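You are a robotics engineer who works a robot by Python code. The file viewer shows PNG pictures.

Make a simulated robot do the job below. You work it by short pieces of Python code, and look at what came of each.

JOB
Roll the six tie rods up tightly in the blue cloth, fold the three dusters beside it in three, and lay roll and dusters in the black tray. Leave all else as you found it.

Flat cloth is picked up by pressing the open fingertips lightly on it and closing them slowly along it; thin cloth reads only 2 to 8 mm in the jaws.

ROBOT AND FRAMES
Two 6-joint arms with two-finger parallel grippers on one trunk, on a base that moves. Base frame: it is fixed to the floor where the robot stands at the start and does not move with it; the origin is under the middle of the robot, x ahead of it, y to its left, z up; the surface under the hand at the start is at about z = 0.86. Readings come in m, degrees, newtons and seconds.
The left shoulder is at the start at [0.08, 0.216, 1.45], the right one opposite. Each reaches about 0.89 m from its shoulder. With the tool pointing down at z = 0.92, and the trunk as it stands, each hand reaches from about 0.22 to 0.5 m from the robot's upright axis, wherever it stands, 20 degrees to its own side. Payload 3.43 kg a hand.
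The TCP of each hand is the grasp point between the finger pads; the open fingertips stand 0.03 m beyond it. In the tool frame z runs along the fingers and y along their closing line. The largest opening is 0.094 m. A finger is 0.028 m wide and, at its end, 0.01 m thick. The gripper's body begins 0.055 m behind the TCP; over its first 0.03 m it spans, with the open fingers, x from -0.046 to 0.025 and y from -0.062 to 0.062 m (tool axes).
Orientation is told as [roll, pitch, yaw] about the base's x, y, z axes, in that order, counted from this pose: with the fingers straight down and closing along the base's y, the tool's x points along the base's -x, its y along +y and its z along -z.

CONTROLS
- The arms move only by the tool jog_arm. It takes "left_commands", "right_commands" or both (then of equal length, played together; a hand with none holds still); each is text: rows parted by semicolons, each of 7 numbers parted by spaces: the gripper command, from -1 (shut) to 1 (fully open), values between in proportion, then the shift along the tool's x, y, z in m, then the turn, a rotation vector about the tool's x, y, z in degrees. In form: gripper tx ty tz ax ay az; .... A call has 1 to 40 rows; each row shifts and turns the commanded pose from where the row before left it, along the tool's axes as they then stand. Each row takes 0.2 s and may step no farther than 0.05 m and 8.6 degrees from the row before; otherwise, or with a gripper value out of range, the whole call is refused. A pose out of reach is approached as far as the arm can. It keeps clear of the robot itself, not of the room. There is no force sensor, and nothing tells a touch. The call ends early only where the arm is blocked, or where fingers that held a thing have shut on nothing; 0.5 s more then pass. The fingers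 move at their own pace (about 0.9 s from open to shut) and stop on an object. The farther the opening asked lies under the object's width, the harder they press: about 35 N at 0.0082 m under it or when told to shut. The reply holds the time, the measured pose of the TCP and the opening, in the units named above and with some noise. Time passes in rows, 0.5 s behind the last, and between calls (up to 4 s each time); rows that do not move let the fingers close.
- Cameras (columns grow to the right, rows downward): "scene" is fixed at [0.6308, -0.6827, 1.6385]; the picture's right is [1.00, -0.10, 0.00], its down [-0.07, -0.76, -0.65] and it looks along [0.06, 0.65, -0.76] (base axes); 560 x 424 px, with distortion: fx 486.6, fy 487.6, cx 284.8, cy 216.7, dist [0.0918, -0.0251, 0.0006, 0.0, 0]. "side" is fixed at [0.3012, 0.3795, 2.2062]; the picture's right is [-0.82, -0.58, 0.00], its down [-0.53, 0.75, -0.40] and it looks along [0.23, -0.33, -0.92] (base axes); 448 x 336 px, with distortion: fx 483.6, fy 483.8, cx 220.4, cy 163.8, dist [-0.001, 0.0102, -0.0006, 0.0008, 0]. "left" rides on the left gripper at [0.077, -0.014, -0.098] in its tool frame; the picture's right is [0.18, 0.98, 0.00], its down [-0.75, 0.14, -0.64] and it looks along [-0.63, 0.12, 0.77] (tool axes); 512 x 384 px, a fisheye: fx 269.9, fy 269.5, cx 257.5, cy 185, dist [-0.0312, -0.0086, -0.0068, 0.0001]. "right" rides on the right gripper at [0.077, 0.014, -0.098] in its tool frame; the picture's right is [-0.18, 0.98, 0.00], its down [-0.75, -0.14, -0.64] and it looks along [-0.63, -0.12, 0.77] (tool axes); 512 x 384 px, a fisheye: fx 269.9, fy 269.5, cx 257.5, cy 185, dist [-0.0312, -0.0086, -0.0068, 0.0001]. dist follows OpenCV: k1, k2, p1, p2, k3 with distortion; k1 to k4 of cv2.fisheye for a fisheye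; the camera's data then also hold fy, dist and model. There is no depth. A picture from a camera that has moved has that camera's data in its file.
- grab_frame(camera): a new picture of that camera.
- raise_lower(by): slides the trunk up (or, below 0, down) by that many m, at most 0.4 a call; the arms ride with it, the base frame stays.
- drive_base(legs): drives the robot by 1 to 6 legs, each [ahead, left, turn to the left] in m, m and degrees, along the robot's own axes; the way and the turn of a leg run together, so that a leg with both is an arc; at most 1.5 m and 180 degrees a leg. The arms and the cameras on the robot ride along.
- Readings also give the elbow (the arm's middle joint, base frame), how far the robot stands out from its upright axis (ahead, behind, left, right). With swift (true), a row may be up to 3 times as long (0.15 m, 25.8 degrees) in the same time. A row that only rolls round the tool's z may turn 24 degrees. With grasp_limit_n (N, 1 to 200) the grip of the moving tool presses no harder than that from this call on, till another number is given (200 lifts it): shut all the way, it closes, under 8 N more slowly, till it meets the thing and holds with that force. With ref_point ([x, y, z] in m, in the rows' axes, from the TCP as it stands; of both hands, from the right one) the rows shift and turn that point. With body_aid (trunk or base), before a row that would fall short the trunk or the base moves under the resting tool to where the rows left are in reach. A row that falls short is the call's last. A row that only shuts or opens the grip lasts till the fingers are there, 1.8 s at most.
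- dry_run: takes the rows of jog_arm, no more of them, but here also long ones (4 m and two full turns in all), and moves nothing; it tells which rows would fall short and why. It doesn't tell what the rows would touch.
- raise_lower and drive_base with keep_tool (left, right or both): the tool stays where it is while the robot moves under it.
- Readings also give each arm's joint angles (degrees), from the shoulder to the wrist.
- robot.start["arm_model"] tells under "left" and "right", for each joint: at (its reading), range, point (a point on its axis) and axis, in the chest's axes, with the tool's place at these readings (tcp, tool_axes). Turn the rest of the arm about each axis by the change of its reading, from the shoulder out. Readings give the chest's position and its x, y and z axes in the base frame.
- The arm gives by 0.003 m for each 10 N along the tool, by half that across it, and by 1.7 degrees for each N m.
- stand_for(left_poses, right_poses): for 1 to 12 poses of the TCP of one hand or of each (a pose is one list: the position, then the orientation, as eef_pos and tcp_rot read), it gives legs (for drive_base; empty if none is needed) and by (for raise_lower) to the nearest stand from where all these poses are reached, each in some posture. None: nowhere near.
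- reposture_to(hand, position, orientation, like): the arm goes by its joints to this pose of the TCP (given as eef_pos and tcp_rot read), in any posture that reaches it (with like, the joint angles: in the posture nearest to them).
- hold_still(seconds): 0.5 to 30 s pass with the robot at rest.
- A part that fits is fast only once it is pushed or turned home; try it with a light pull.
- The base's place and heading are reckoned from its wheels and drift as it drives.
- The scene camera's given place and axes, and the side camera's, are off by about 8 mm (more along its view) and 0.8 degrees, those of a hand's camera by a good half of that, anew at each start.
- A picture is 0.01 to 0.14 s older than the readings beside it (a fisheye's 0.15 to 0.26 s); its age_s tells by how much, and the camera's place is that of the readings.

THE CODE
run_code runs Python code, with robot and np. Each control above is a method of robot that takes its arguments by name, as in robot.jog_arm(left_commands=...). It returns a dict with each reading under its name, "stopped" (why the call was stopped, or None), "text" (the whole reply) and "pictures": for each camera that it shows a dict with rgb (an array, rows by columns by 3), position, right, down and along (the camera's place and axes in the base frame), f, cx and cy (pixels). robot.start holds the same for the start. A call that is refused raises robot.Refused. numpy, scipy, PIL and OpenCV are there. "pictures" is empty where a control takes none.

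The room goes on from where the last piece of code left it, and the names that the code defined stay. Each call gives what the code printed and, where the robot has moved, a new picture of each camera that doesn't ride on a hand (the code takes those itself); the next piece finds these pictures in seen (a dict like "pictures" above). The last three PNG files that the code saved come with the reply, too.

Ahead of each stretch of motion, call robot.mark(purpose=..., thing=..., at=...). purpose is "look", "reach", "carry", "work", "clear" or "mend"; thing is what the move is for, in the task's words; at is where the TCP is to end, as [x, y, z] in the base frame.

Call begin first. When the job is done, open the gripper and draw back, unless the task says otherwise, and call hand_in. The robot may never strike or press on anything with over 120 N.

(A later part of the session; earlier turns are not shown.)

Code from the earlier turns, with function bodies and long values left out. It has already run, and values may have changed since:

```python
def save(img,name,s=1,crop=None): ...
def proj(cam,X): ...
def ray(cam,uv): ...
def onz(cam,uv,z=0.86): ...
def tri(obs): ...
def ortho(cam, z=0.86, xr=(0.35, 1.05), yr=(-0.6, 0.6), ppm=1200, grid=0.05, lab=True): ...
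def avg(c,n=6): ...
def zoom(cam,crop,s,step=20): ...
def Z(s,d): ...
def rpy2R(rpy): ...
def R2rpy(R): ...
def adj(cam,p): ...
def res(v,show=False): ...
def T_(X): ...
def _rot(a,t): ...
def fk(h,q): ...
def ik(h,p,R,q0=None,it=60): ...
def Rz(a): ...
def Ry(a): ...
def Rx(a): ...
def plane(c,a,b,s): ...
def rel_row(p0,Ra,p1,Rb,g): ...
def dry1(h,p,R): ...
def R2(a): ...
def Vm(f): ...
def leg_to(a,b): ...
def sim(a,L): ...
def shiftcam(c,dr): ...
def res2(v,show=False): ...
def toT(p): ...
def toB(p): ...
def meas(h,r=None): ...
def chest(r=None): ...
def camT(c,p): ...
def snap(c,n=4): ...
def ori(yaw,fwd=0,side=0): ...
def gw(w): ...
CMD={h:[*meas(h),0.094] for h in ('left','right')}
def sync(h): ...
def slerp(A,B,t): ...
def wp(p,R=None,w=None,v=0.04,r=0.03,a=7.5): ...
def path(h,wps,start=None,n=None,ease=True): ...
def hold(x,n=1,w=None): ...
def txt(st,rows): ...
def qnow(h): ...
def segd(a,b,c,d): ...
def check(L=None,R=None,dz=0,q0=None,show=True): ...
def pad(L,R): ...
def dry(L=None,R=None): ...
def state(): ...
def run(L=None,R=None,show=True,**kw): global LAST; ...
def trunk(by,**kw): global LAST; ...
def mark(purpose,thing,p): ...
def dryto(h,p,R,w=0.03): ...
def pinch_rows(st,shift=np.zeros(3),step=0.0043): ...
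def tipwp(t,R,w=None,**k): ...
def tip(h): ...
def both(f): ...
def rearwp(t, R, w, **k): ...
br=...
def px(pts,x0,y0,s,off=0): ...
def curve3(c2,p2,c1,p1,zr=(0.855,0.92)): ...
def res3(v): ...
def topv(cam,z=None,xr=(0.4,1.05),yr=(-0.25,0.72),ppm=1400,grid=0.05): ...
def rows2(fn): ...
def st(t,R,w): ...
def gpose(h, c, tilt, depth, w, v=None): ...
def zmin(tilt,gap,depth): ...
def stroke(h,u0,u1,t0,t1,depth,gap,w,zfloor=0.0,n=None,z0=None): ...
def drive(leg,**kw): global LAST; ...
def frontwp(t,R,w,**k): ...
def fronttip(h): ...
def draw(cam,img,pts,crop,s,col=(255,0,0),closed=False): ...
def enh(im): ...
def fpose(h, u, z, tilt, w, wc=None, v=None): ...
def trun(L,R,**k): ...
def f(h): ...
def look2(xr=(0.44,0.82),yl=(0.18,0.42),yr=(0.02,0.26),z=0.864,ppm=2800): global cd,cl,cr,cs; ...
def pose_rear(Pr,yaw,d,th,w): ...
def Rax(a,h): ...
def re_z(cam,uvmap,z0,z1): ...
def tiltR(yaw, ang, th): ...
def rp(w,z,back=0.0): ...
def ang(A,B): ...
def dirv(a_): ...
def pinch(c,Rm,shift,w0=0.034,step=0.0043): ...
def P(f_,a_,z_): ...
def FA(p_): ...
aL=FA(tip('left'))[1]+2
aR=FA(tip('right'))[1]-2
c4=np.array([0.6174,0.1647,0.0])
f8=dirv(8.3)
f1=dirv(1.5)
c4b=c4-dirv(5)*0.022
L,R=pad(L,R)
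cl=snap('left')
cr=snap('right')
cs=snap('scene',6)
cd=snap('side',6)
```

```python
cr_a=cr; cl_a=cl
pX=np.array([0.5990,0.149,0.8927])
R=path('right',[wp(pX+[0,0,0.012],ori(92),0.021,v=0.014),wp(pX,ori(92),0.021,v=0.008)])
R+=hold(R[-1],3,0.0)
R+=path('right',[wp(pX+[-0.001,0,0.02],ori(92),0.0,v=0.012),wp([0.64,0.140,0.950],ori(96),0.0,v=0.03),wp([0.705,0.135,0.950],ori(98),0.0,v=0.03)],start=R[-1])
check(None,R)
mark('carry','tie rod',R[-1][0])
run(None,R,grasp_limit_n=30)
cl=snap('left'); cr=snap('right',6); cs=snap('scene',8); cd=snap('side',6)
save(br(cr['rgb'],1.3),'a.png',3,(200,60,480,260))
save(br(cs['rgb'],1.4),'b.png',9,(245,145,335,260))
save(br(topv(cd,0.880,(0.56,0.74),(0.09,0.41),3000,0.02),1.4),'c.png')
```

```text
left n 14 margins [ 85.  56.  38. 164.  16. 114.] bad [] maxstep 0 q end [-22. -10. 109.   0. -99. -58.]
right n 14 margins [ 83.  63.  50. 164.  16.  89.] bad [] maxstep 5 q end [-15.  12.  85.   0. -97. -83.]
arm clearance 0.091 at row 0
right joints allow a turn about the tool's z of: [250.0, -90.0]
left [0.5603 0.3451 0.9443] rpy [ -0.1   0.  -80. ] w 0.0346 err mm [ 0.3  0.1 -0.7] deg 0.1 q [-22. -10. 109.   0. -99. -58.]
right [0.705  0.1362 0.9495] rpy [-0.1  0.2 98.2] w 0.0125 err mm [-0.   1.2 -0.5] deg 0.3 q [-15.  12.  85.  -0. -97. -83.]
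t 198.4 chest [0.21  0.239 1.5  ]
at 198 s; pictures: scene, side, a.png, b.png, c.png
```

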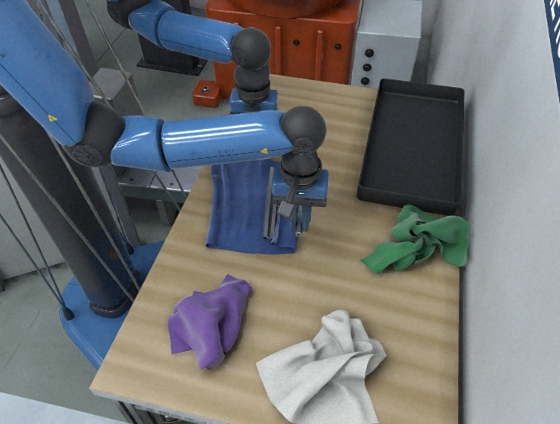

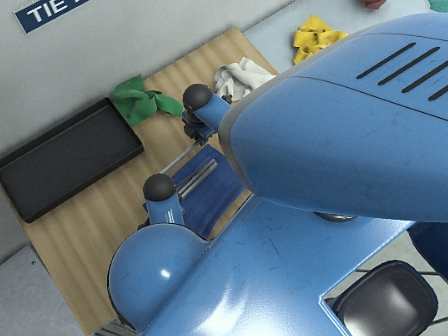

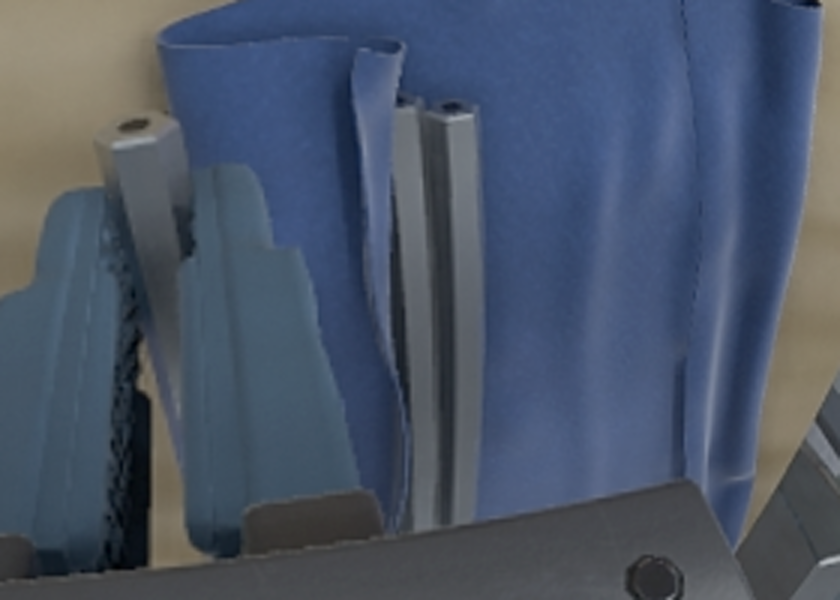

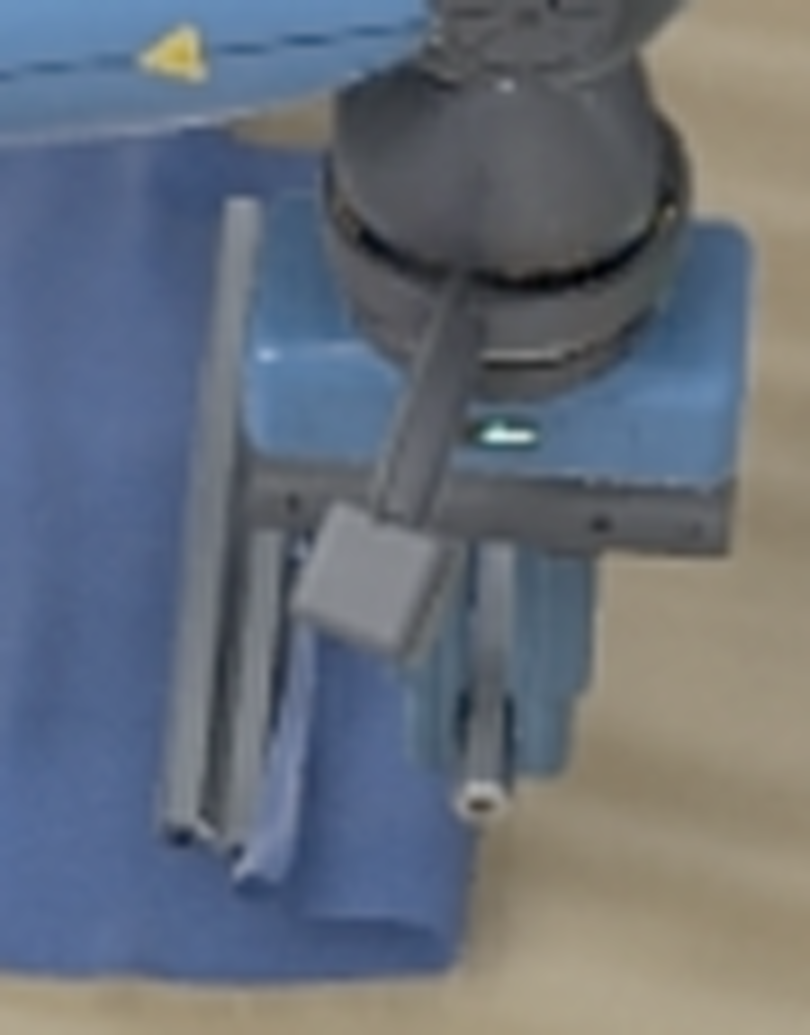

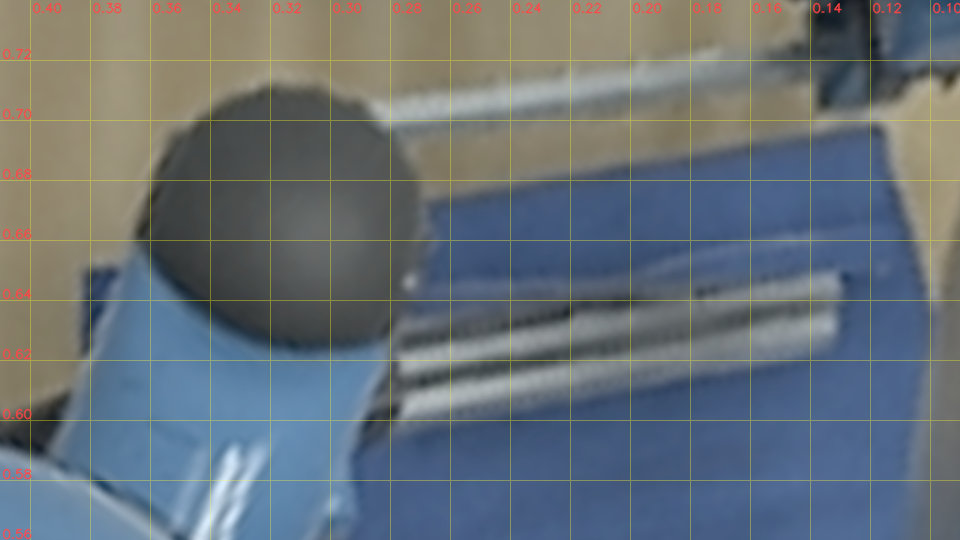

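```python
pa=px([(218,186),(232,260),(265,335),(320,425),(380,515),(420,575)],30,20,3)
pb=px([(357,50),(352,90),(362,180),(366,280),(385,350),(403,420),(402,480),(395,530)],200,60,3)
np.set_printoptions(suppress=True,precision=4)
print(curve3(cr_a,pa,cr,pb,zr=(0.86,0.93)))
print(curve3(cr,pb,cr_a,pa,zr=(0.86,0.93)))
pd_=[proj(cd,np.array([u_,v_,0.88])) for u_,v_ in [(0.663,0.125),(0.659,0.16),(0.652,0.185),(0.646,0.205),(0.644,0.235),(0.644,0.268)]]
print(curve3(cr,pb,cd,np.array(pd_).reshape(-1,2),zr=(0.86,0.93)))
# apex line of the hem
pa2=px([(290,156),(325,240),(375,350),(445,480)],30,20,3); pb2=px([(403,48),(395,130),(391,230),(392,300)],200,60,3)
print(curve3(cr_a,pa2,cr,pb2,zr=(0.86,0.93)))
save(br(zoom(cl,(270,90,400,260),5),1.4),'a.png')
```

```text
[[0.6659 0.1127 0.8808 2.1506]
 [0.6666 0.126  0.8838 0.1061]
 [0.6645 0.1406 0.8862 0.1951]
 [0.6619 0.1613 0.8857 0.2644]
 [0.6566 0.1821 0.8884 0.0481]
 [0.6522 0.1955 0.8922 0.201 ]]
[[ 0.6661  0.1141  0.8811  0.1196]
 [ 0.667   0.1227  0.8822  0.1385]
 [ 0.6643  0.1422  0.8859  0.2551]
 [ 0.661   0.1686  0.8854  0.2084]
 [ 0.6552  0.1864  0.8895  0.0748]
 [ 0.6509  0.2004  0.8997 14.9122]
 [ 0.6511  0.2126  0.9086 39.6254]
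 [ 0.6524  0.2242  0.9151 59.3894]]
[[0.6632 0.1179 0.8684 1.9677]
 [0.6651 0.1257 0.8738 0.039 ]
 [0.6619 0.1471 0.8759 0.035 ]
 [0.6569 0.1787 0.87   0.0089]
 [0.6499 0.1999 0.8724 0.0267]
 [0.6445 0.2171 0.8822 0.0098]
 [0.6421 0.2382 0.8854 0.0405]
 [0.6413 0.2591 0.8873 0.0371]]
[[0.654  0.1132 0.8741 3.0372]
 [0.6539 0.1309 0.8719 0.1879]
 [0.6526 0.1555 0.8711 0.2482]
 [0.6489 0.1886 0.8711 4.3717]]
at 198 s; pictures: a.png
```

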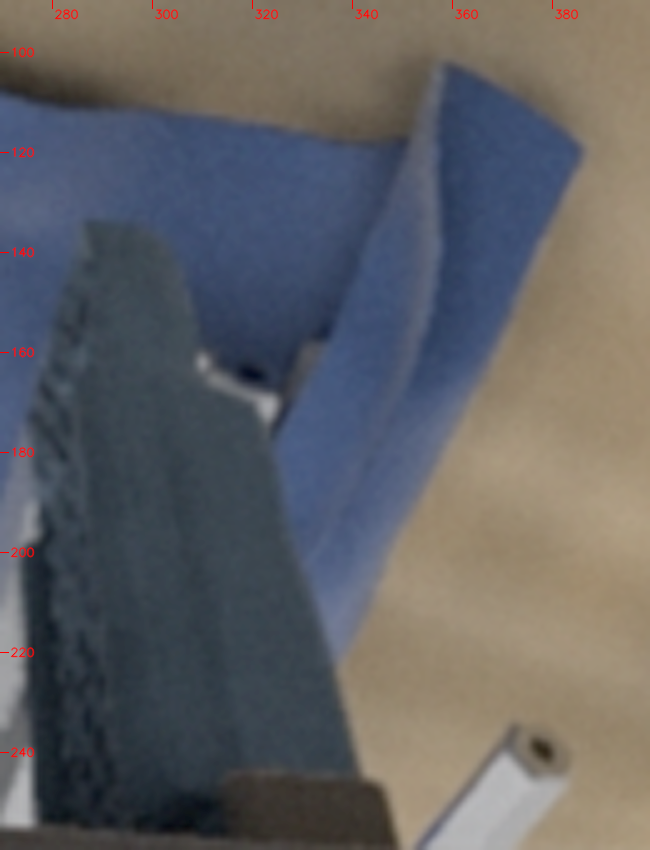

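```python
f9=dirv(8.8)
x0=np.array([0.6895,0.1585,0.0])
R=path('right',[wp(x0+[0.002,0,0.922],ori(98.6),0.0,v=0.02),wp(x0+[0,0,0.9085],ori(98.6),0.0,v=0.008)])
R+=path('right',[wp(x0-f9*0.018+[0,0,0.9070],ori(98.6),0.0,v=0.007)],start=R[-1])
L=path('left',[wp([0.60,0.365,0.945],ori(-81),0.034,v=0.015)])
L,R=pad(L,R)
mark('work','blue cloth flap',[0.6535,0.153,0.906])
run(L,R)
cl=snap('left'); cr=snap('right',6); cs=snap('scene',8)
save(br(cl['rgb'],1.4),'a.png',4,(170,60,400,260))
save(br(cr['rgb'],1.4),'b.png',4,(170,20,400,240))
save(br(cs['rgb'],1.4),'c.png',9,(245,145,335,260))
```

```text
left joints allow a turn about the tool's z of: [100.0, -230.0]
right joints allow a turn about the tool's z of: [250.0, -90.0]
left [0.6004 0.3654 0.9447] rpy [ -0.2  -0.1 -80.9] w 0.0346 err mm [ 0.4  0.4 -0.3] deg 0.2 q [-16.  -5. 104.   0. -99. -65.]
right [0.6713 0.1562 0.9064] rpy [ 0.   0.  98.7] w 0.0125 err mm [-0.4  0.4 -0.6] deg 0.1 q [-19.   8.  83.   0. -90. -79.]
t 200.6 chest [0.21  0.239 1.5  ]
at 201 s; pictures: scene, side, a.png, b.png, c.png
```

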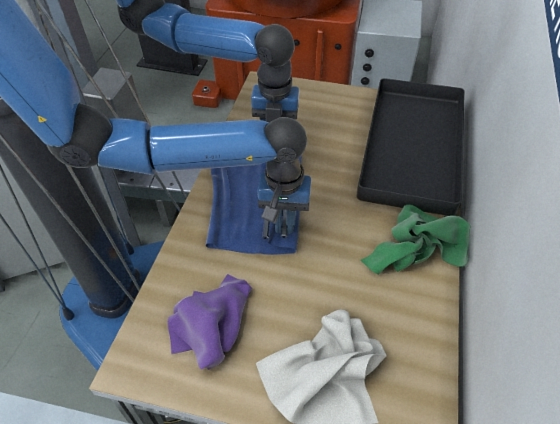

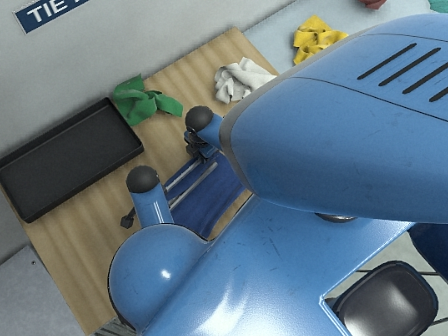

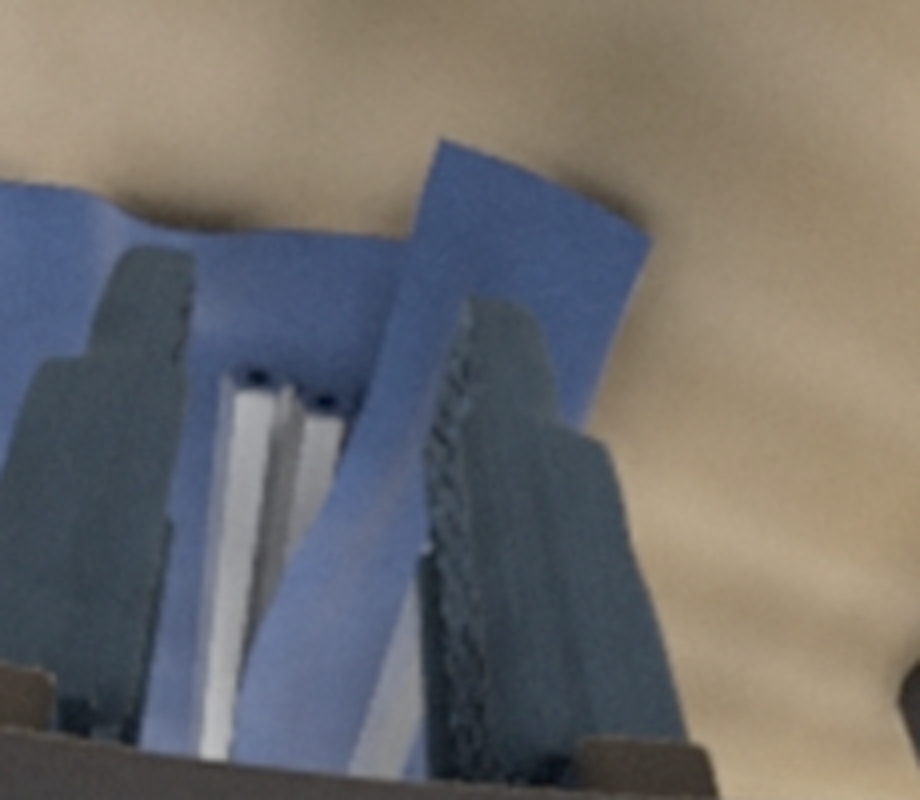

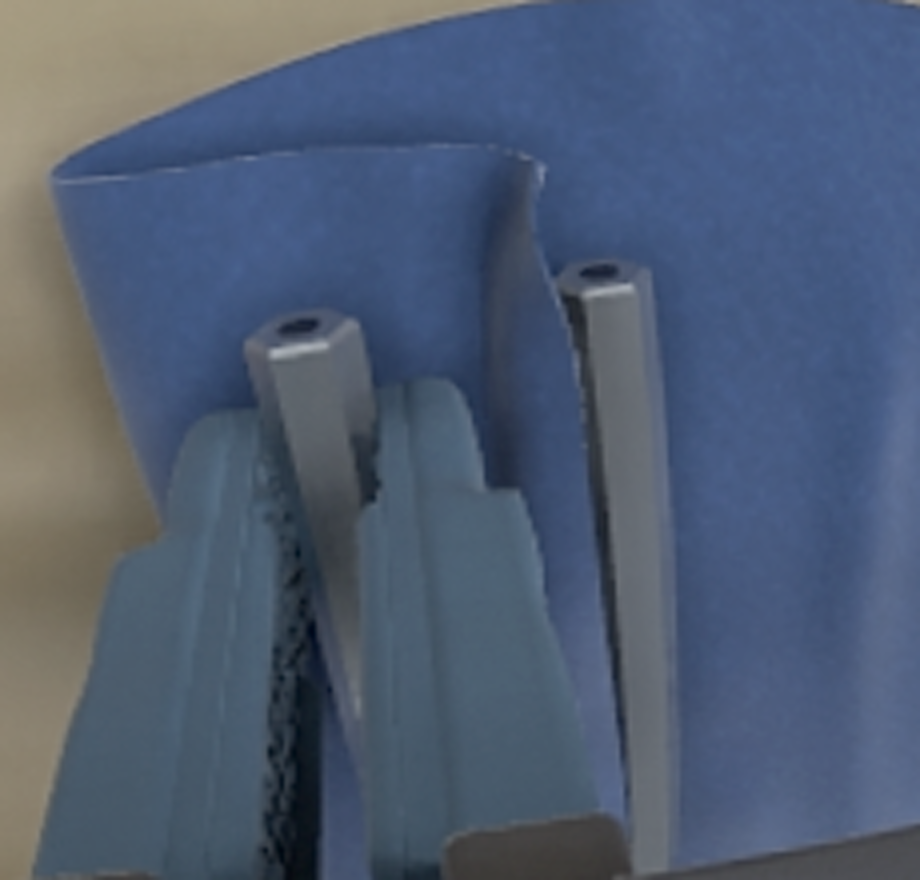

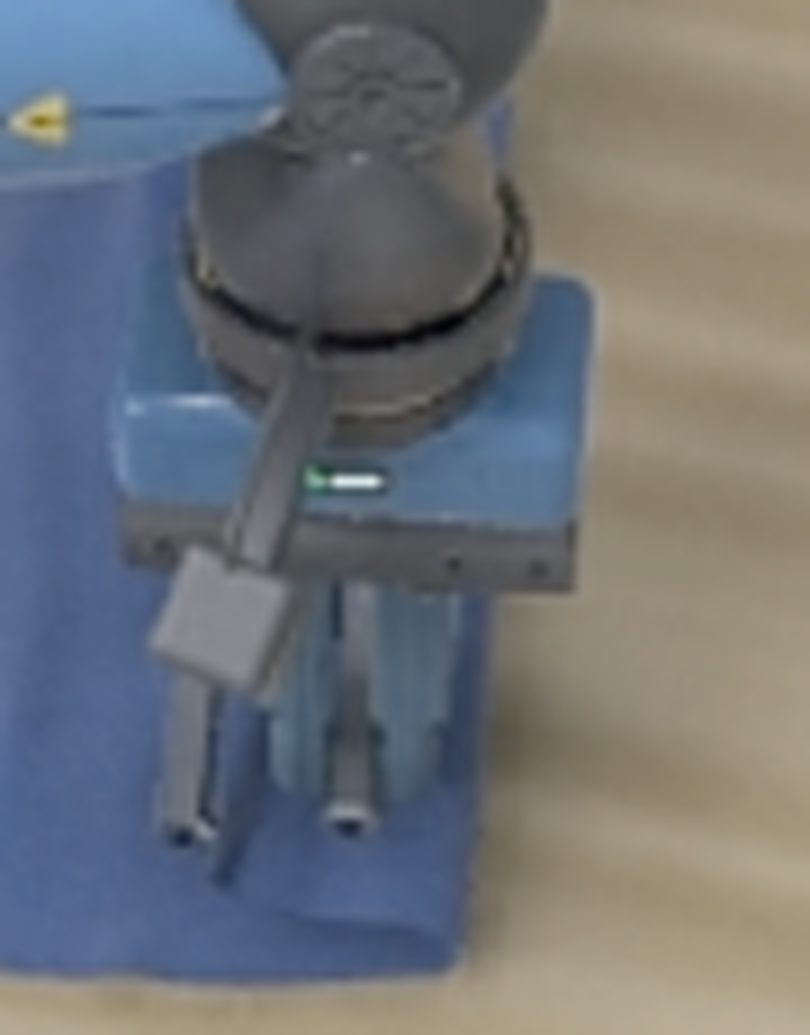

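```python
x1=x0-f9*0.020+[0,0,0.9056]
R=[[x1,ori(98.6),0.0],[x1,ori(98.6),0.0],[x1,ori(98.6),0.0185],[x1,ori(98.6),0.0185]]
R+=path('right',[wp(x1+[0,0,0.022],ori(98.6),0.02,v=0.012),wp([0.645,0.135,0.945],ori(98.6),0.04,v=0.02)],start=R[-1])
c6=np.array([0.6095,0.312,0.0])
L=path('left',[wp(c6-f9*0.016+[0,0,0.918],ori(-81.3),0.021,v=0.012)])
L,R=pad(L,R)
check(L,R)
mark('clear','tie rod',R[-1][0])
run(L,R,grasp_limit_n=30)
cl=snap('left'); cr=snap('right',6); cs=snap('scene',8)
save(br(topv(cl,0.873,(0.56,0.70),(0.22,0.40),5000,0.01),1.4),'a.png')
save(br(topv(cr,0.873,(0.60,0.73),(0.09,0.27),5000,0.01),1.4),'b.png')
save(br(cs['rgb'],1.4),'c.png',9,(245,145,335,260))
```

```text
left n 9 margins [ 81.  61.  43. 164.  16. 108.] bad [] maxstep 2 q end [-26.  -3.  97.   0. -94. -56.]
right n 9 margins [ 88.  69.  51. 164.  16.  91.] bad [] maxstep 4 q end [-17.   3.  96.   0. -99. -81.]
arm clearance 0.069 at row 5
left joints allow a turn about the tool's z of: [110.0, -220.0]
right joints allow a turn about the tool's z of: [250.0, -90.0]
left [0.5943 0.3091 0.9179] rpy [ -0.2   0.1 -81.4] w 0.0217 err mm [ 0.6 -0.4 -0.1] deg 0.3 q [-26.  -3.  97.   0. -94. -56.]
right [0.6446 0.1359 0.9451] rpy [-0.3  0.  98.7] w 0.0399 err mm [-0.4  0.9  0.1] deg 0.3 q [-18.   2.  96.   0. -98. -81.]
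t 203.0 chest [0.21  0.239 1.5  ]
at 203 s; pictures: scene, side, a.png, b.png, c.png
```

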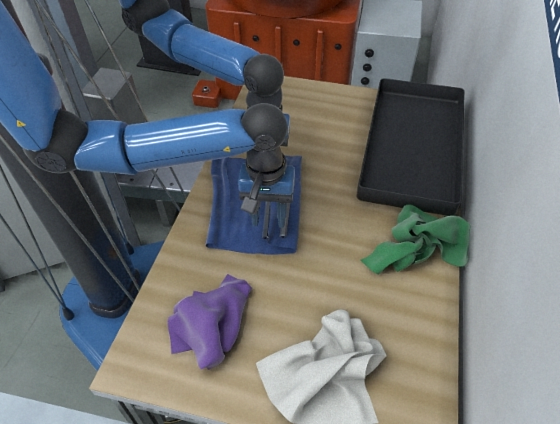

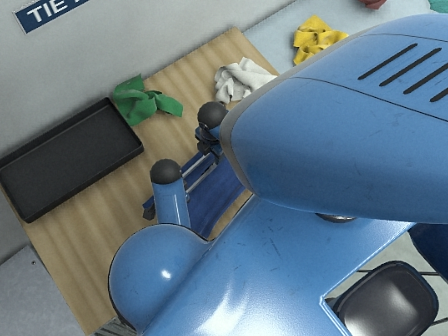

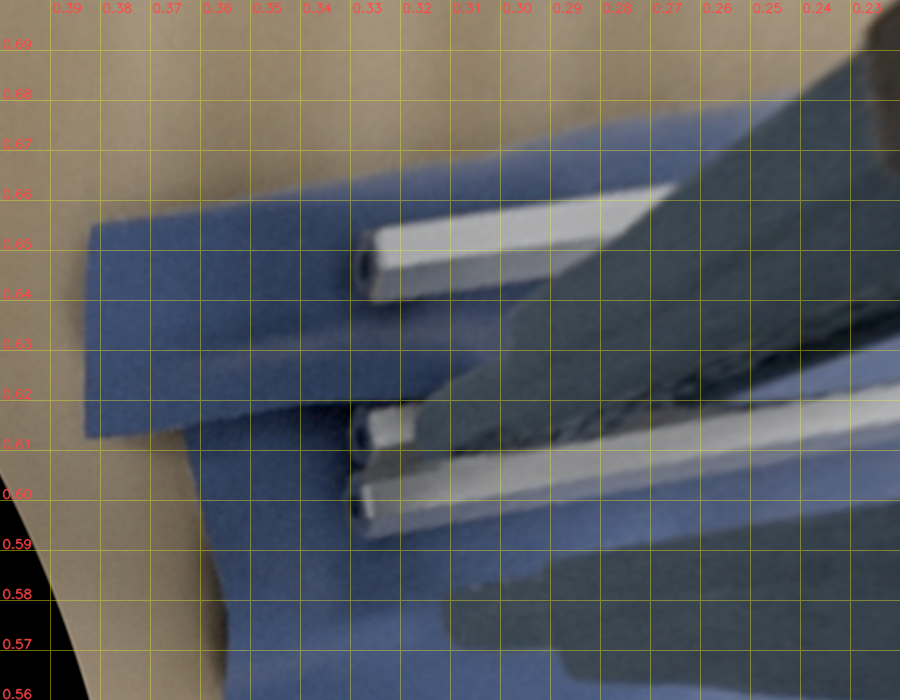

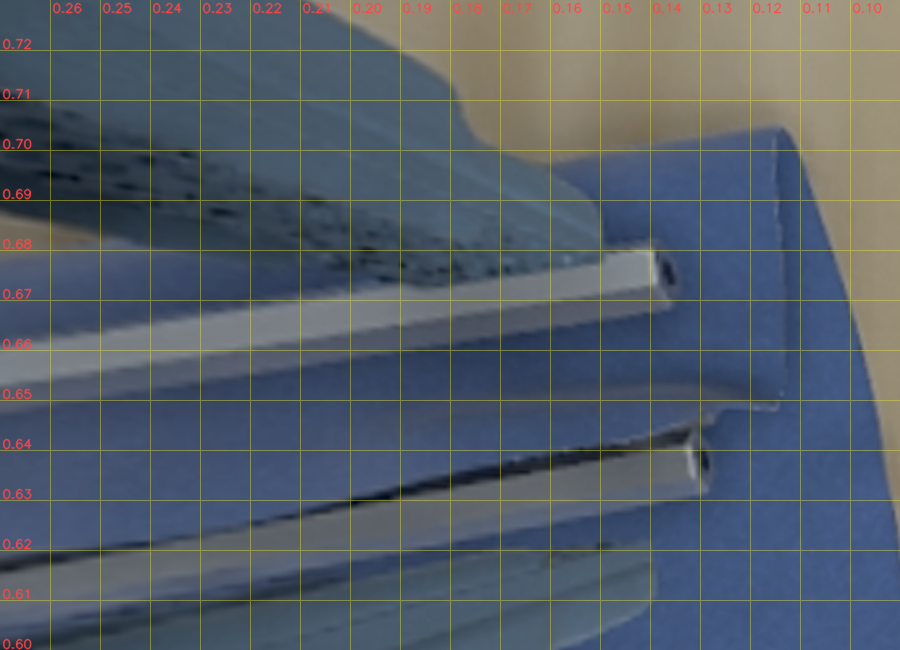

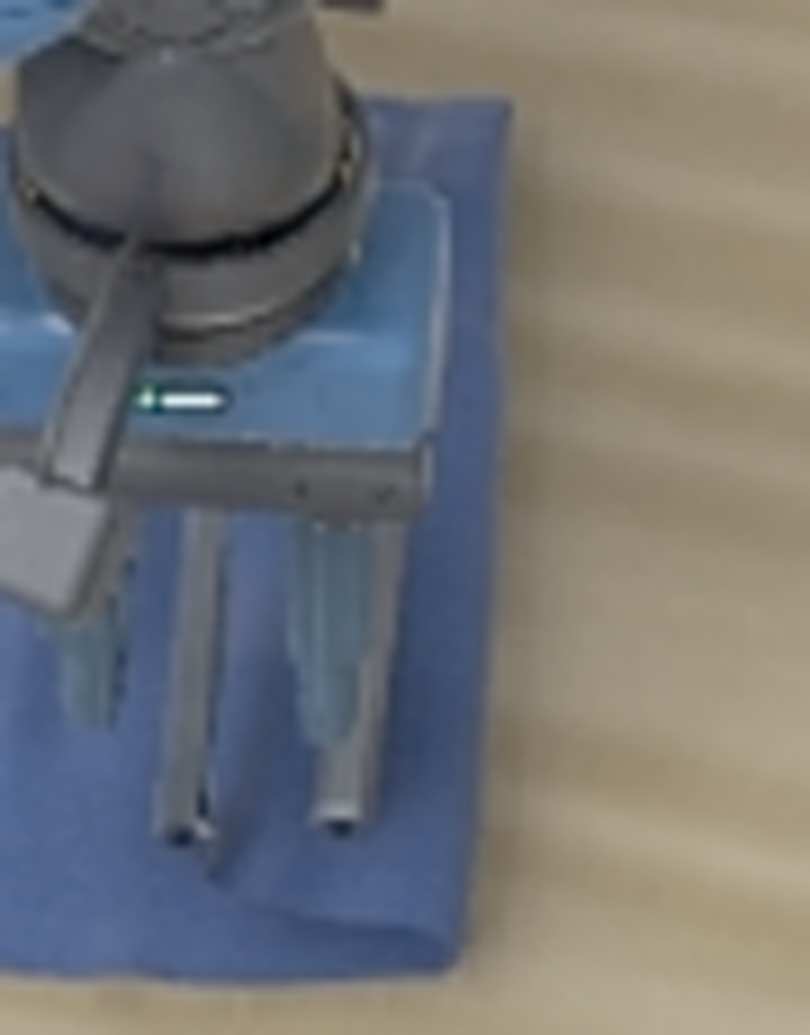

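```python
c6=np.array([0.6036,0.305,0.0]); f11=dirv(10.9); f18=dirv(18)
c6b=c6-dirv(14.5)*0.022
L=path('left',[wp(c6-f11*0.016+[0,0,0.908],ori(-79.1),0.021,v=0.012),wp(c6-f11*0.016+[0,0,0.9016],ori(-79.1),0.021,v=0.007)])
L+=hold(L[-1],1)
L+=path('left',[wp(c6b-f18*0.016+[0,0,0.9016],ori(-72),0.021,v=0.008)],start=L[-1])
L+=path('left',[wp(c6b-f18*0.014+[0,0,0.909],ori(-72),0.021,v=0.008),wp(c6b+[0,0,0.910],ori(-72),0.021,v=0.012)],start=L[-1])
check(L,None)
mark('reach','tie rod',c6b+[0,0,0.8927])
run(L,None,grasp_limit_n=30)
cl=snap('left'); cr=snap('right',6); cs=snap('scene',8)
save(br(topv(cl,0.873,(0.54,0.68),(0.20,0.38),5000,0.01),1.4),'a.png')
save(br(topv(cr,0.873,(0.60,0.73),(0.09,0.27),5000,0.01),1.4),'b.png')
```

```text
left n 13 margins [ 77.  61.  49. 164.  21. 117.] bad [] maxstep 3 q end [-28.  -4.  97.  -0. -93. -44.]
right n 13 margins [ 90.  69.  51. 164.  16.  91.] bad [] maxstep 0 q end [-17.   3.  96.   0. -99. -81.]
arm clearance 0.075 at row 12
left joints allow a turn about the tool's z of: [120.0, -210.0]
left [0.5828 0.2995 0.9094] rpy [  0.1  -0.1 -72.2] w 0.0217 err mm [ 0.5 -0.  -0.6] deg 0.3 q [-28.  -4.  97.   0. -93. -44.]
right [0.6447 0.1361 0.945 ] rpy [-0.2  0.  98.7] w 0.0399 err mm [-0.3  1.1  0. ] deg 0.2 q [-18.   2.  96.   0. -98. -81.]
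t 205.9 chest [0.21  0.239 1.5  ]
at 206 s; pictures: scene, side, a.png, b.png
```

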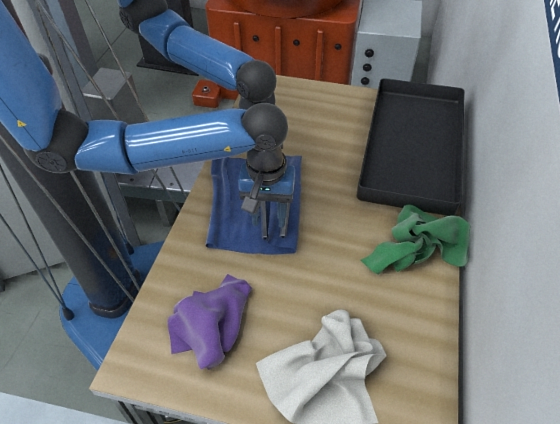

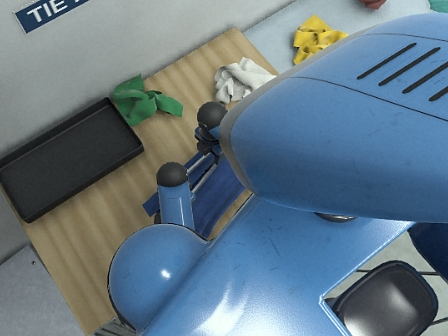

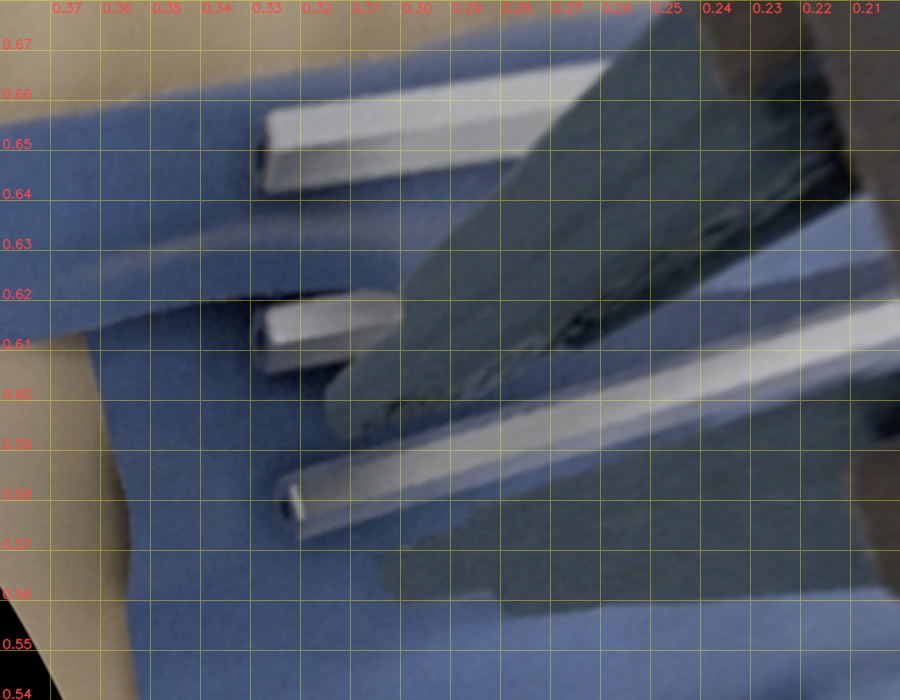

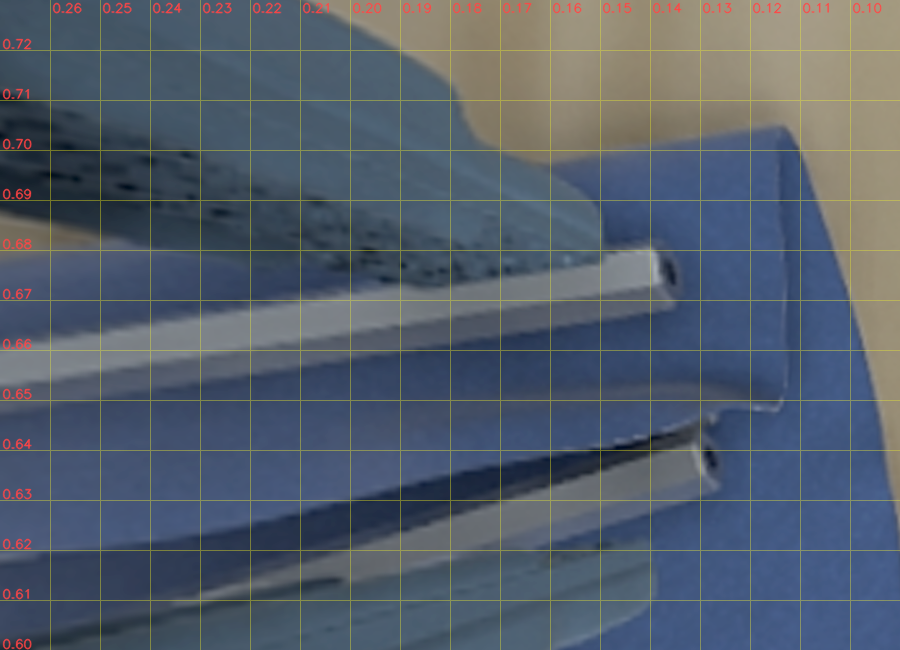

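```python
pY=np.array([0.5855,0.3014,0.8927])
L=path('left',[wp(pY+[0,0,0.012],ori(-72.8),0.021,v=0.014),wp(pY,ori(-72.8),0.021,v=0.008)])
L+=hold(L[-1],3,0.0)
y1=np.array([0.6197,0.3074,0.9056])
L+=path('left',[wp(pY+[-0.003,0,0.012],ori(-73.5),0.0,v=0.01),wp(pY+[0.002,0.002,0.032],ori(-75),0.0,v=0.015),wp(y1+[0.002,0,0.018],ori(-78.3),0.0,v=0.018),wp(y1+[0.001,0,0.005],ori(-78.6),0.0,v=0.008),wp(y1,ori(-79.2),0.0,v=0.004)],start=L[-1])
check(L,None)
mark('carry','tie rod',y1)
run(L,None,grasp_limit_n=30)
cl=snap('left'); cr=snap('right',6); cs=snap('scene',8)
save(br(cl['rgb'],1.4),'a.png',4,(170,40,400,240))
save(br(topv(cr,0.886,(0.60,0.73),(0.09,0.27),5000,0.01),1.4),'b.png')
save(br(cs['rgb'],1.4),'c.png',9,(245,145,335,260))
```

```text
left n 13 margins [ 80.  62.  49. 164.  20. 117.] bad [] maxstep 3 q end [-24.   1.  91.  -0. -92. -55.]
right n 13 margins [ 90.  69.  51. 164.  16.  91.] bad [] maxstep 0 q end [-17.   3.  96.   0. -99. -81.]
arm clearance 0.072 at row 9
left joints allow a turn about the tool's z of: [110.0, -220.0]
left [0.62   0.3074 0.9055] rpy [ -0.2   0.  -79.2] w 0.0125 err mm [ 0.3  0.  -0.1] deg 0.2 q [-24.   1.  91.   0. -92. -55.]
right [0.6448 0.1361 0.9449] rpy [-0.2  0.  98.7] w 0.0399 err mm [-0.2  1.1 -0.1] deg 0.2 q [-18.   2.  96.   0. -98. -81.]
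t 209.8 chest [0.21  0.238 1.5  ]
at 210 s; pictures: scene, side, a.png, b.png, c.png
```

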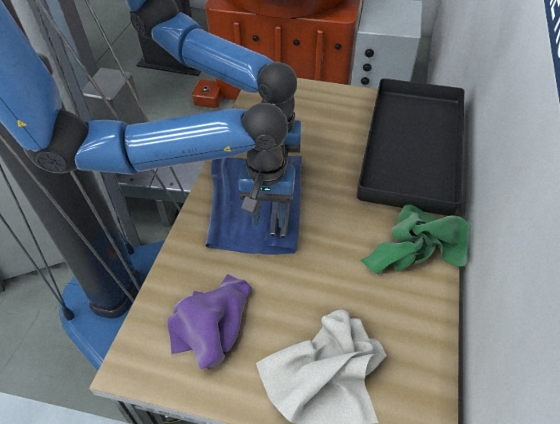

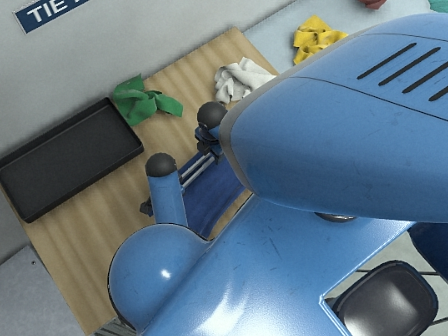

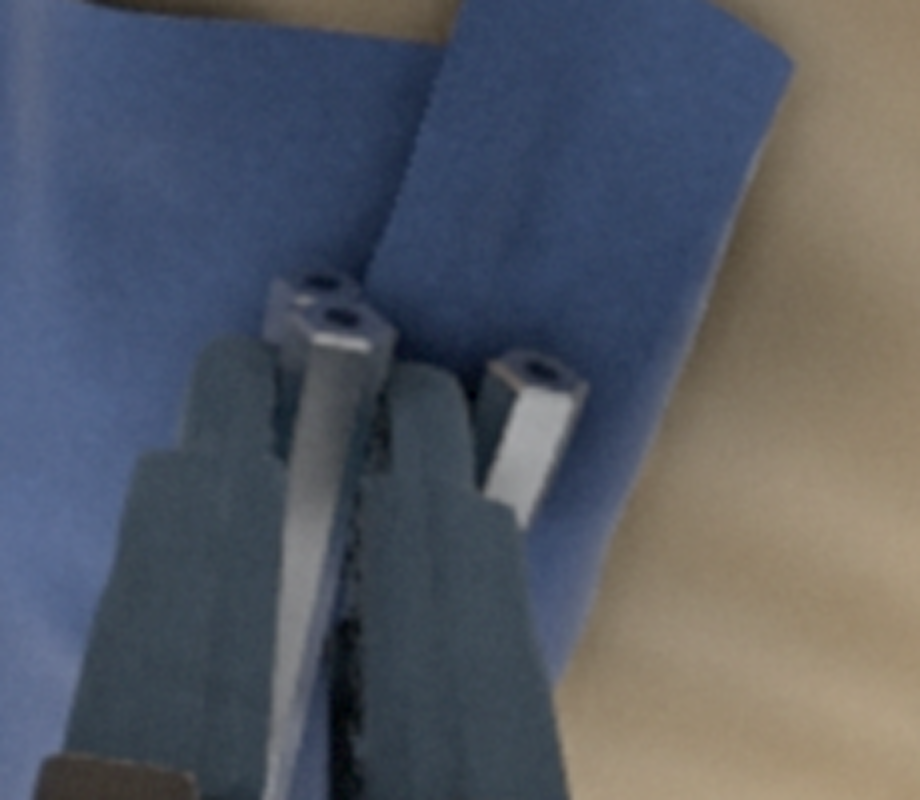

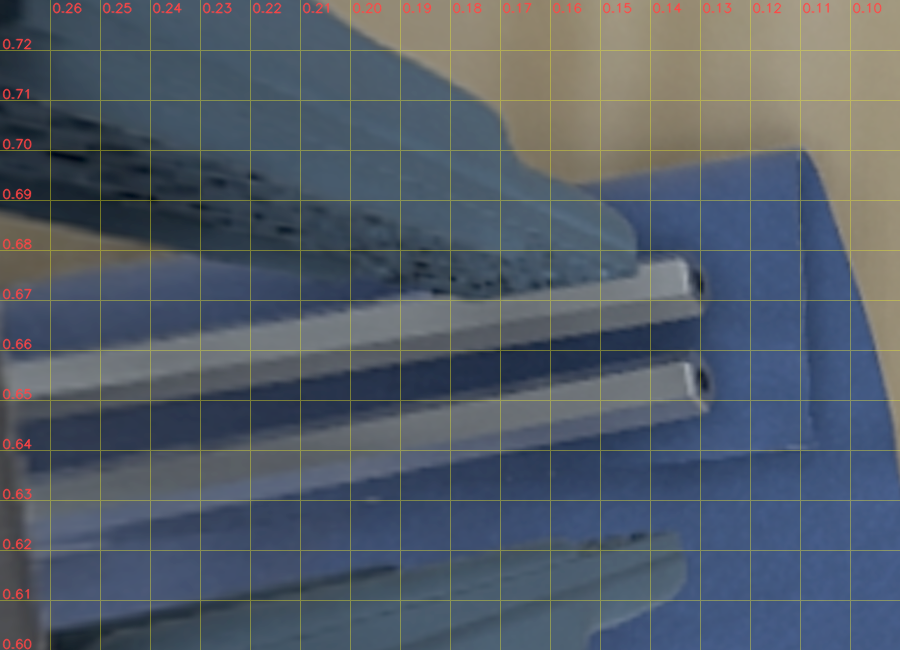

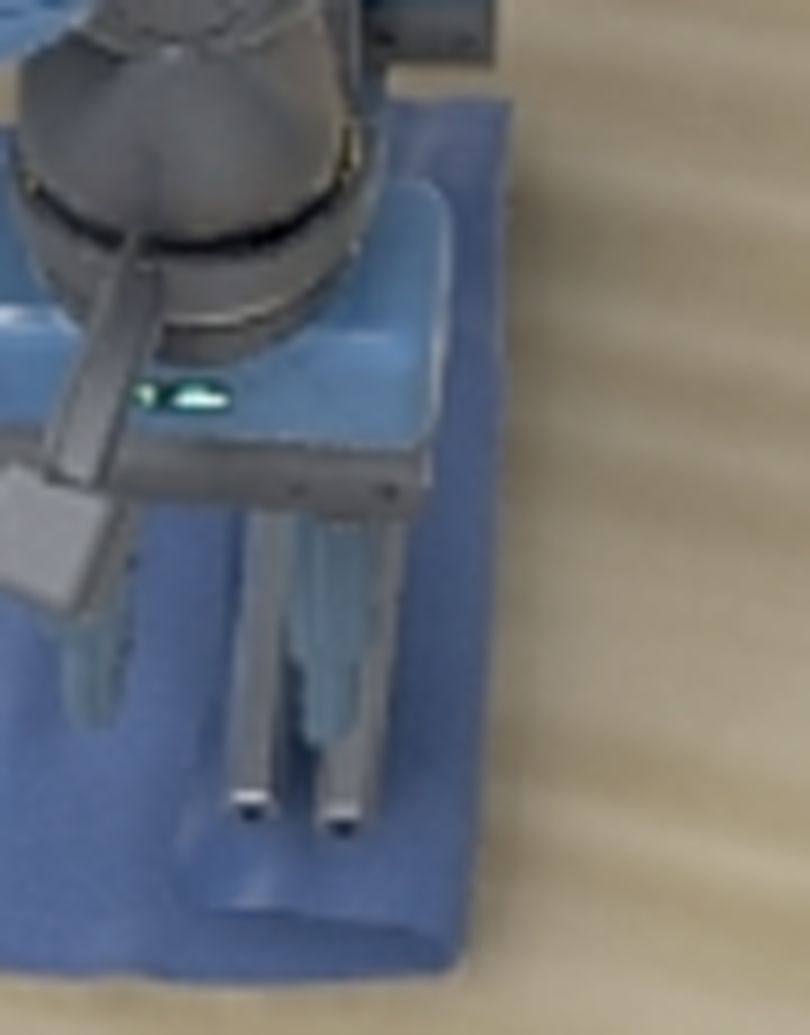

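```python
y2=y1+[0.0005,0,-0.0005]
L=[[y2,ori(-79.2),0.0],[y2,ori(-79.2),0.0182],[y2,ori(-79.2),0.0182]]
L+=path('left',[wp(y2+[0,0,0.02],ori(-79.2),0.0182,v=0.01),wp([0.505,0.283,0.925],ori(-77),0.04,v=0.03)],start=L[-1])
R=hold(CMD['right'],4)+path('right',[wp([0.545,0.140,0.925],ori(103),0.04,v=0.03)])
L,R=pad(L,R)
check(L,R)
mark('reach','blue cloth near end',[0.49,0.28,0.89])
run(L,R,grasp_limit_n=30)
cl=snap('left',6); cr=snap('right',6); cs=snap('scene',8)
save(br(topv(cl,0.863,(0.43,0.68),(0.20,0.40),4000,0.01),1.4),'a.png')
save(br(topv(cr,0.863,(0.47,0.72),(0.06,0.26),4000,0.01),1.4),'b.png')
save(br(cs['rgb'],1.4),'c.png',8,(195,145,315,260))
```

```text
left n 10 margins [ 68.  53.  39. 164.  19. 117.] bad [] maxstep 4 q end [-39. -13. 108.  -0. -95. -39.]
right n 10 margins [ 82.  54.  40. 164.  16.  91.] bad [] maxstep 4 q end [-25. -12. 107.  -0. -95. -78.]
arm clearance 0.044 at row 8
left joints allow a turn about the tool's z of: [130.0, -210.0]
right joints allow a turn about the tool's z of: [250.0, -90.0]
left [0.5057 0.2832 0.9252] rpy [ -0.1   0.1 -77.2] w 0.0403 err mm [0.7 0.2 0.2] deg 0.3 q [-38. -13. 108.   0. -95. -39.]
right [0.5442 0.1406 0.9251] rpy [  0.2   0.2 103.1] w 0.0399 err mm [-0.8  0.6  0.1] deg 0.3 q [-25. -12. 107.  -0. -96. -78.]
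t 212.5 chest [0.21  0.239 1.5  ]
at 212 s; pictures: scene, side, a.png, b.png, c.png
```

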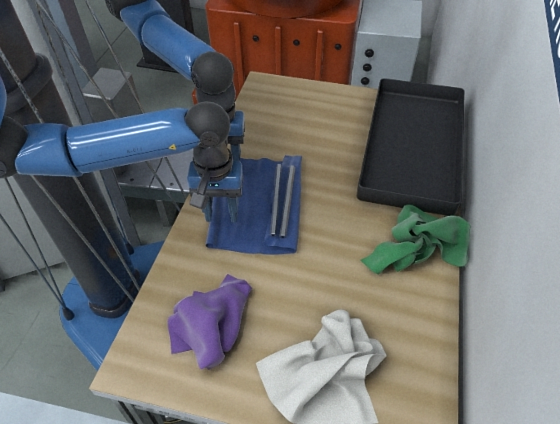

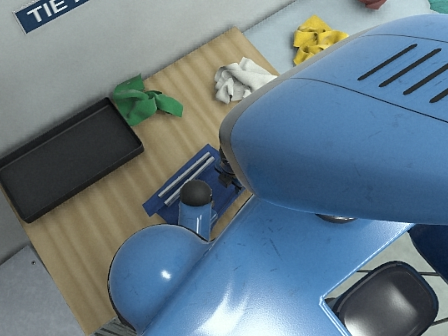

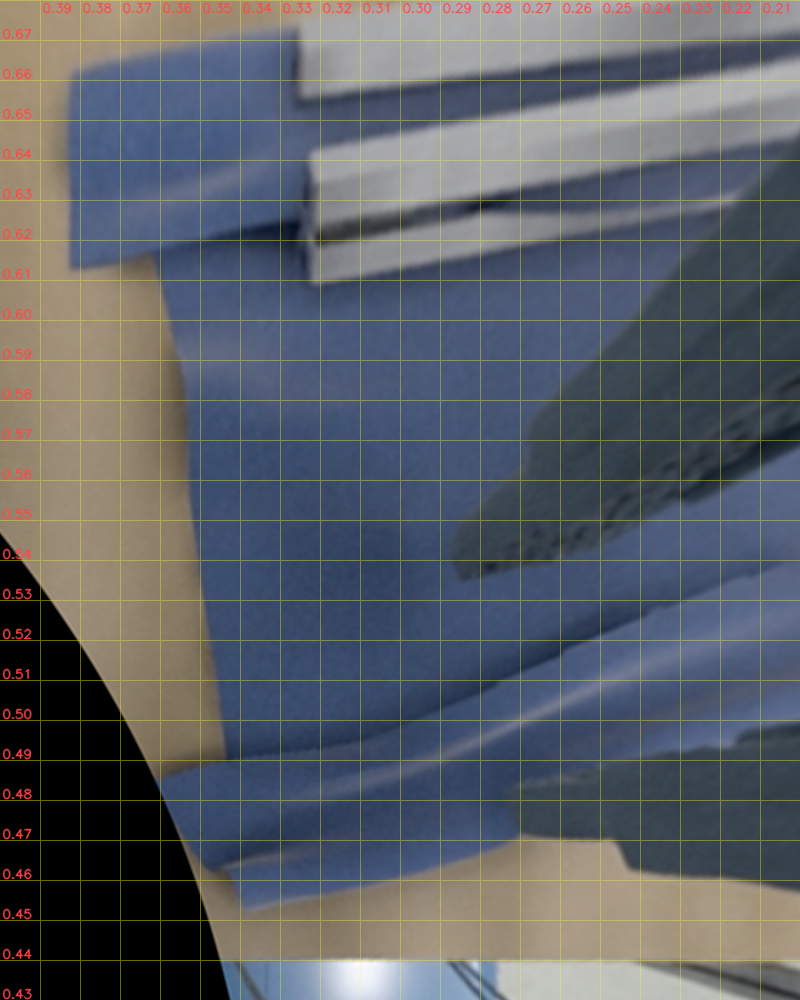

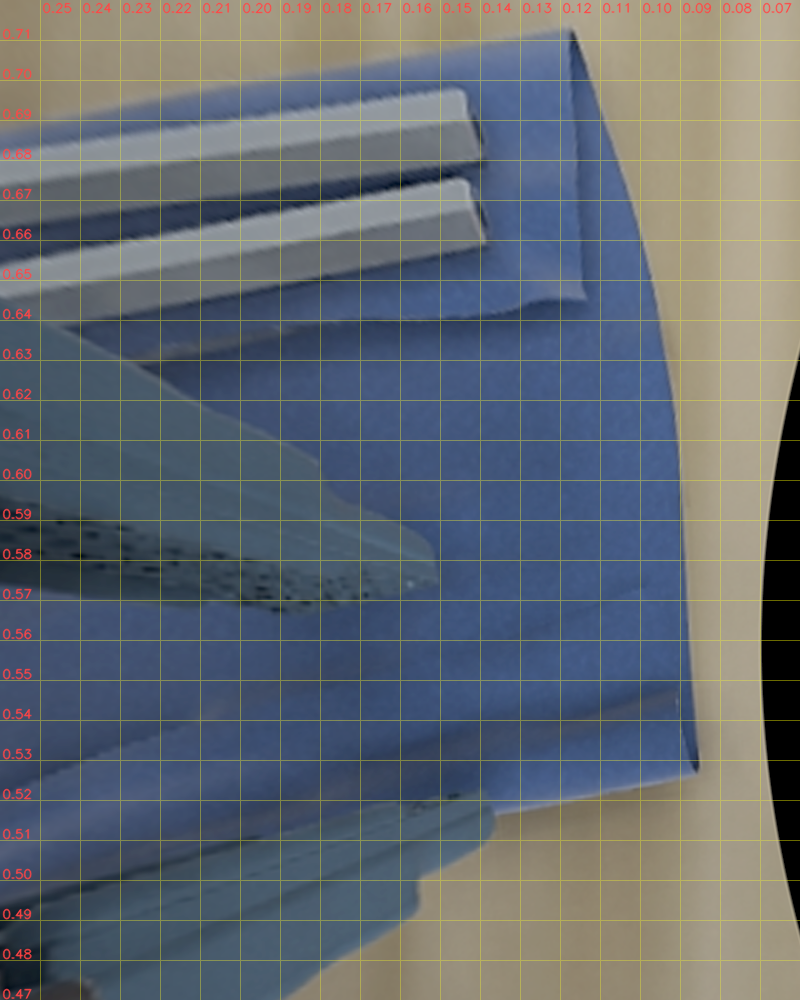

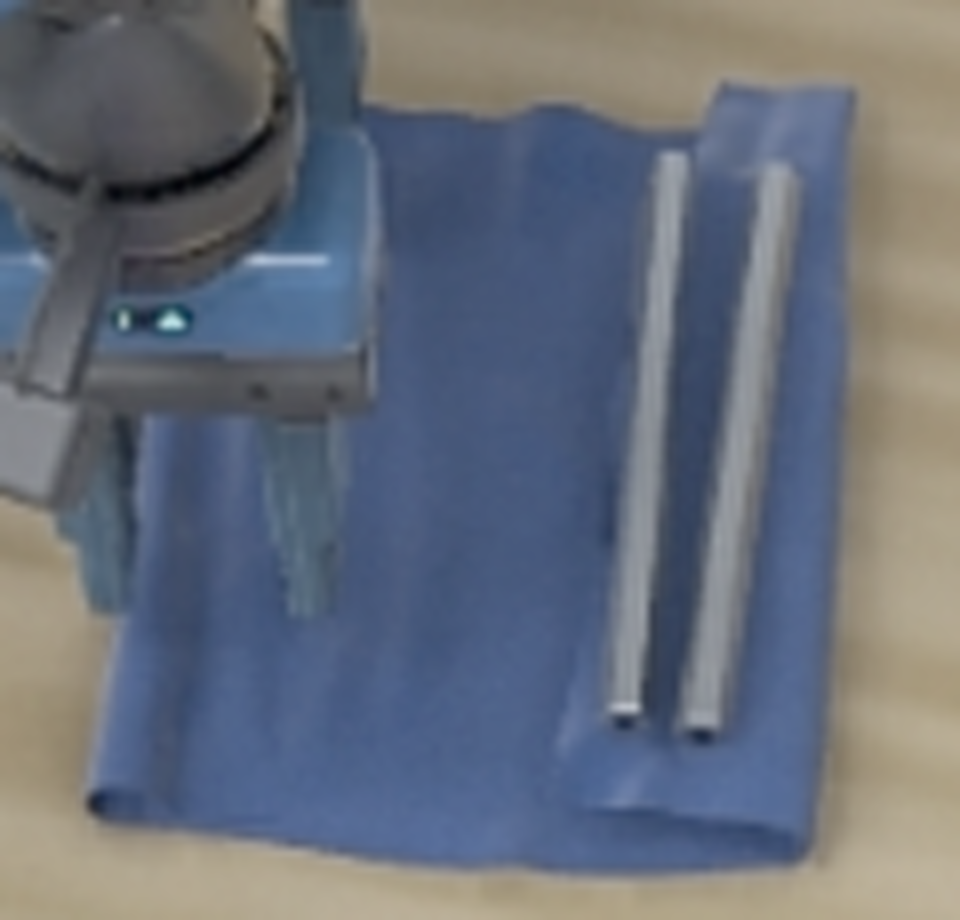

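```python
def dragpinch(front,a_,yaw,w0,z0=0.8908,z1=0.8893,step=0.006):
    d_=dirv(a_); rear=np.array([front[0],front[1],0.])-d_*w0; n_=int(np.ceil(w0/step)); out=[]
    for i in range(0,n_+1):
        w_=w0*(1-i/n_); z_=z0 if w_>0.016 else z1
        out.append([rear+d_*w_/2+[0,0,z_],ori(yaw),w_])
    return out+hold(out[-1],1)
dl=dragpinch((0.4935,0.281),19,-71,0.047); dr=dragpinch((0.547,0.139),16,106,0.050,step=0.0064)
L=path('left',[wp(dl[0][0]+[0,0,0.014],dl[0][1],dl[0][2],v=0.02),wp(dl[0][0],dl[0][1],dl[0][2],v=0.007)],n=5)+dl
R=path('right',[wp(dr[0][0]+[0,0,0.014],dr[0][1],dr[0][2],v=0.02),wp(dr[0][0],dr[0][1],dr[0][2],v=0.007)],n=5)+dr
print(len(L),len(R))
check(L,R)
trun(L,R,grasp_limit_n=20)
cl=snap('left',6); cr=snap('right',6); cs=snap('scene',8)
save(br(cl['rgb'],1.3),'a.png',2); save(br(cr['rgb'],1.3),'b.png',2)
save(br(cs['rgb'],1.4),'c.png',7,(175,145,315,265))
```

```text
15 15
left n 15 margins [ 57.  49.  39. 164.  21. 136.] bad [] maxstep 6 q end [-50. -17. 105.  -0. -88. -21.]
right n 15 margins [ 81.  47.  40. 164.  21.  91.] bad [] maxstep 2 q end [-26. -19. 107.   0. -88. -80.]
arm clearance 0.045 at row 0
left joints allow a turn about the tool's z of: [150.0, -190.0]
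right joints allow a turn about the tool's z of: [250.0, -90.0]
left [0.4497 0.2659 0.8915] rpy [  0.3  -0.1 -71.2] w 0.0019 err mm [0.6 0.2 2.2] deg 0.4 q [-50. -17. 105.  -0. -88. -22.]
right [0.4987 0.1262 0.8914] rpy [ -0.1  -0.1 106.4] w 0.0023 err mm [-0.3  1.   2.1] deg 0.4 q [-26. -19. 107.   0. -88. -80.]
t 216.2 chest [0.209 0.239 1.5  ]
at 216 s; pictures: scene, side, a.png, b.png, c.png
```

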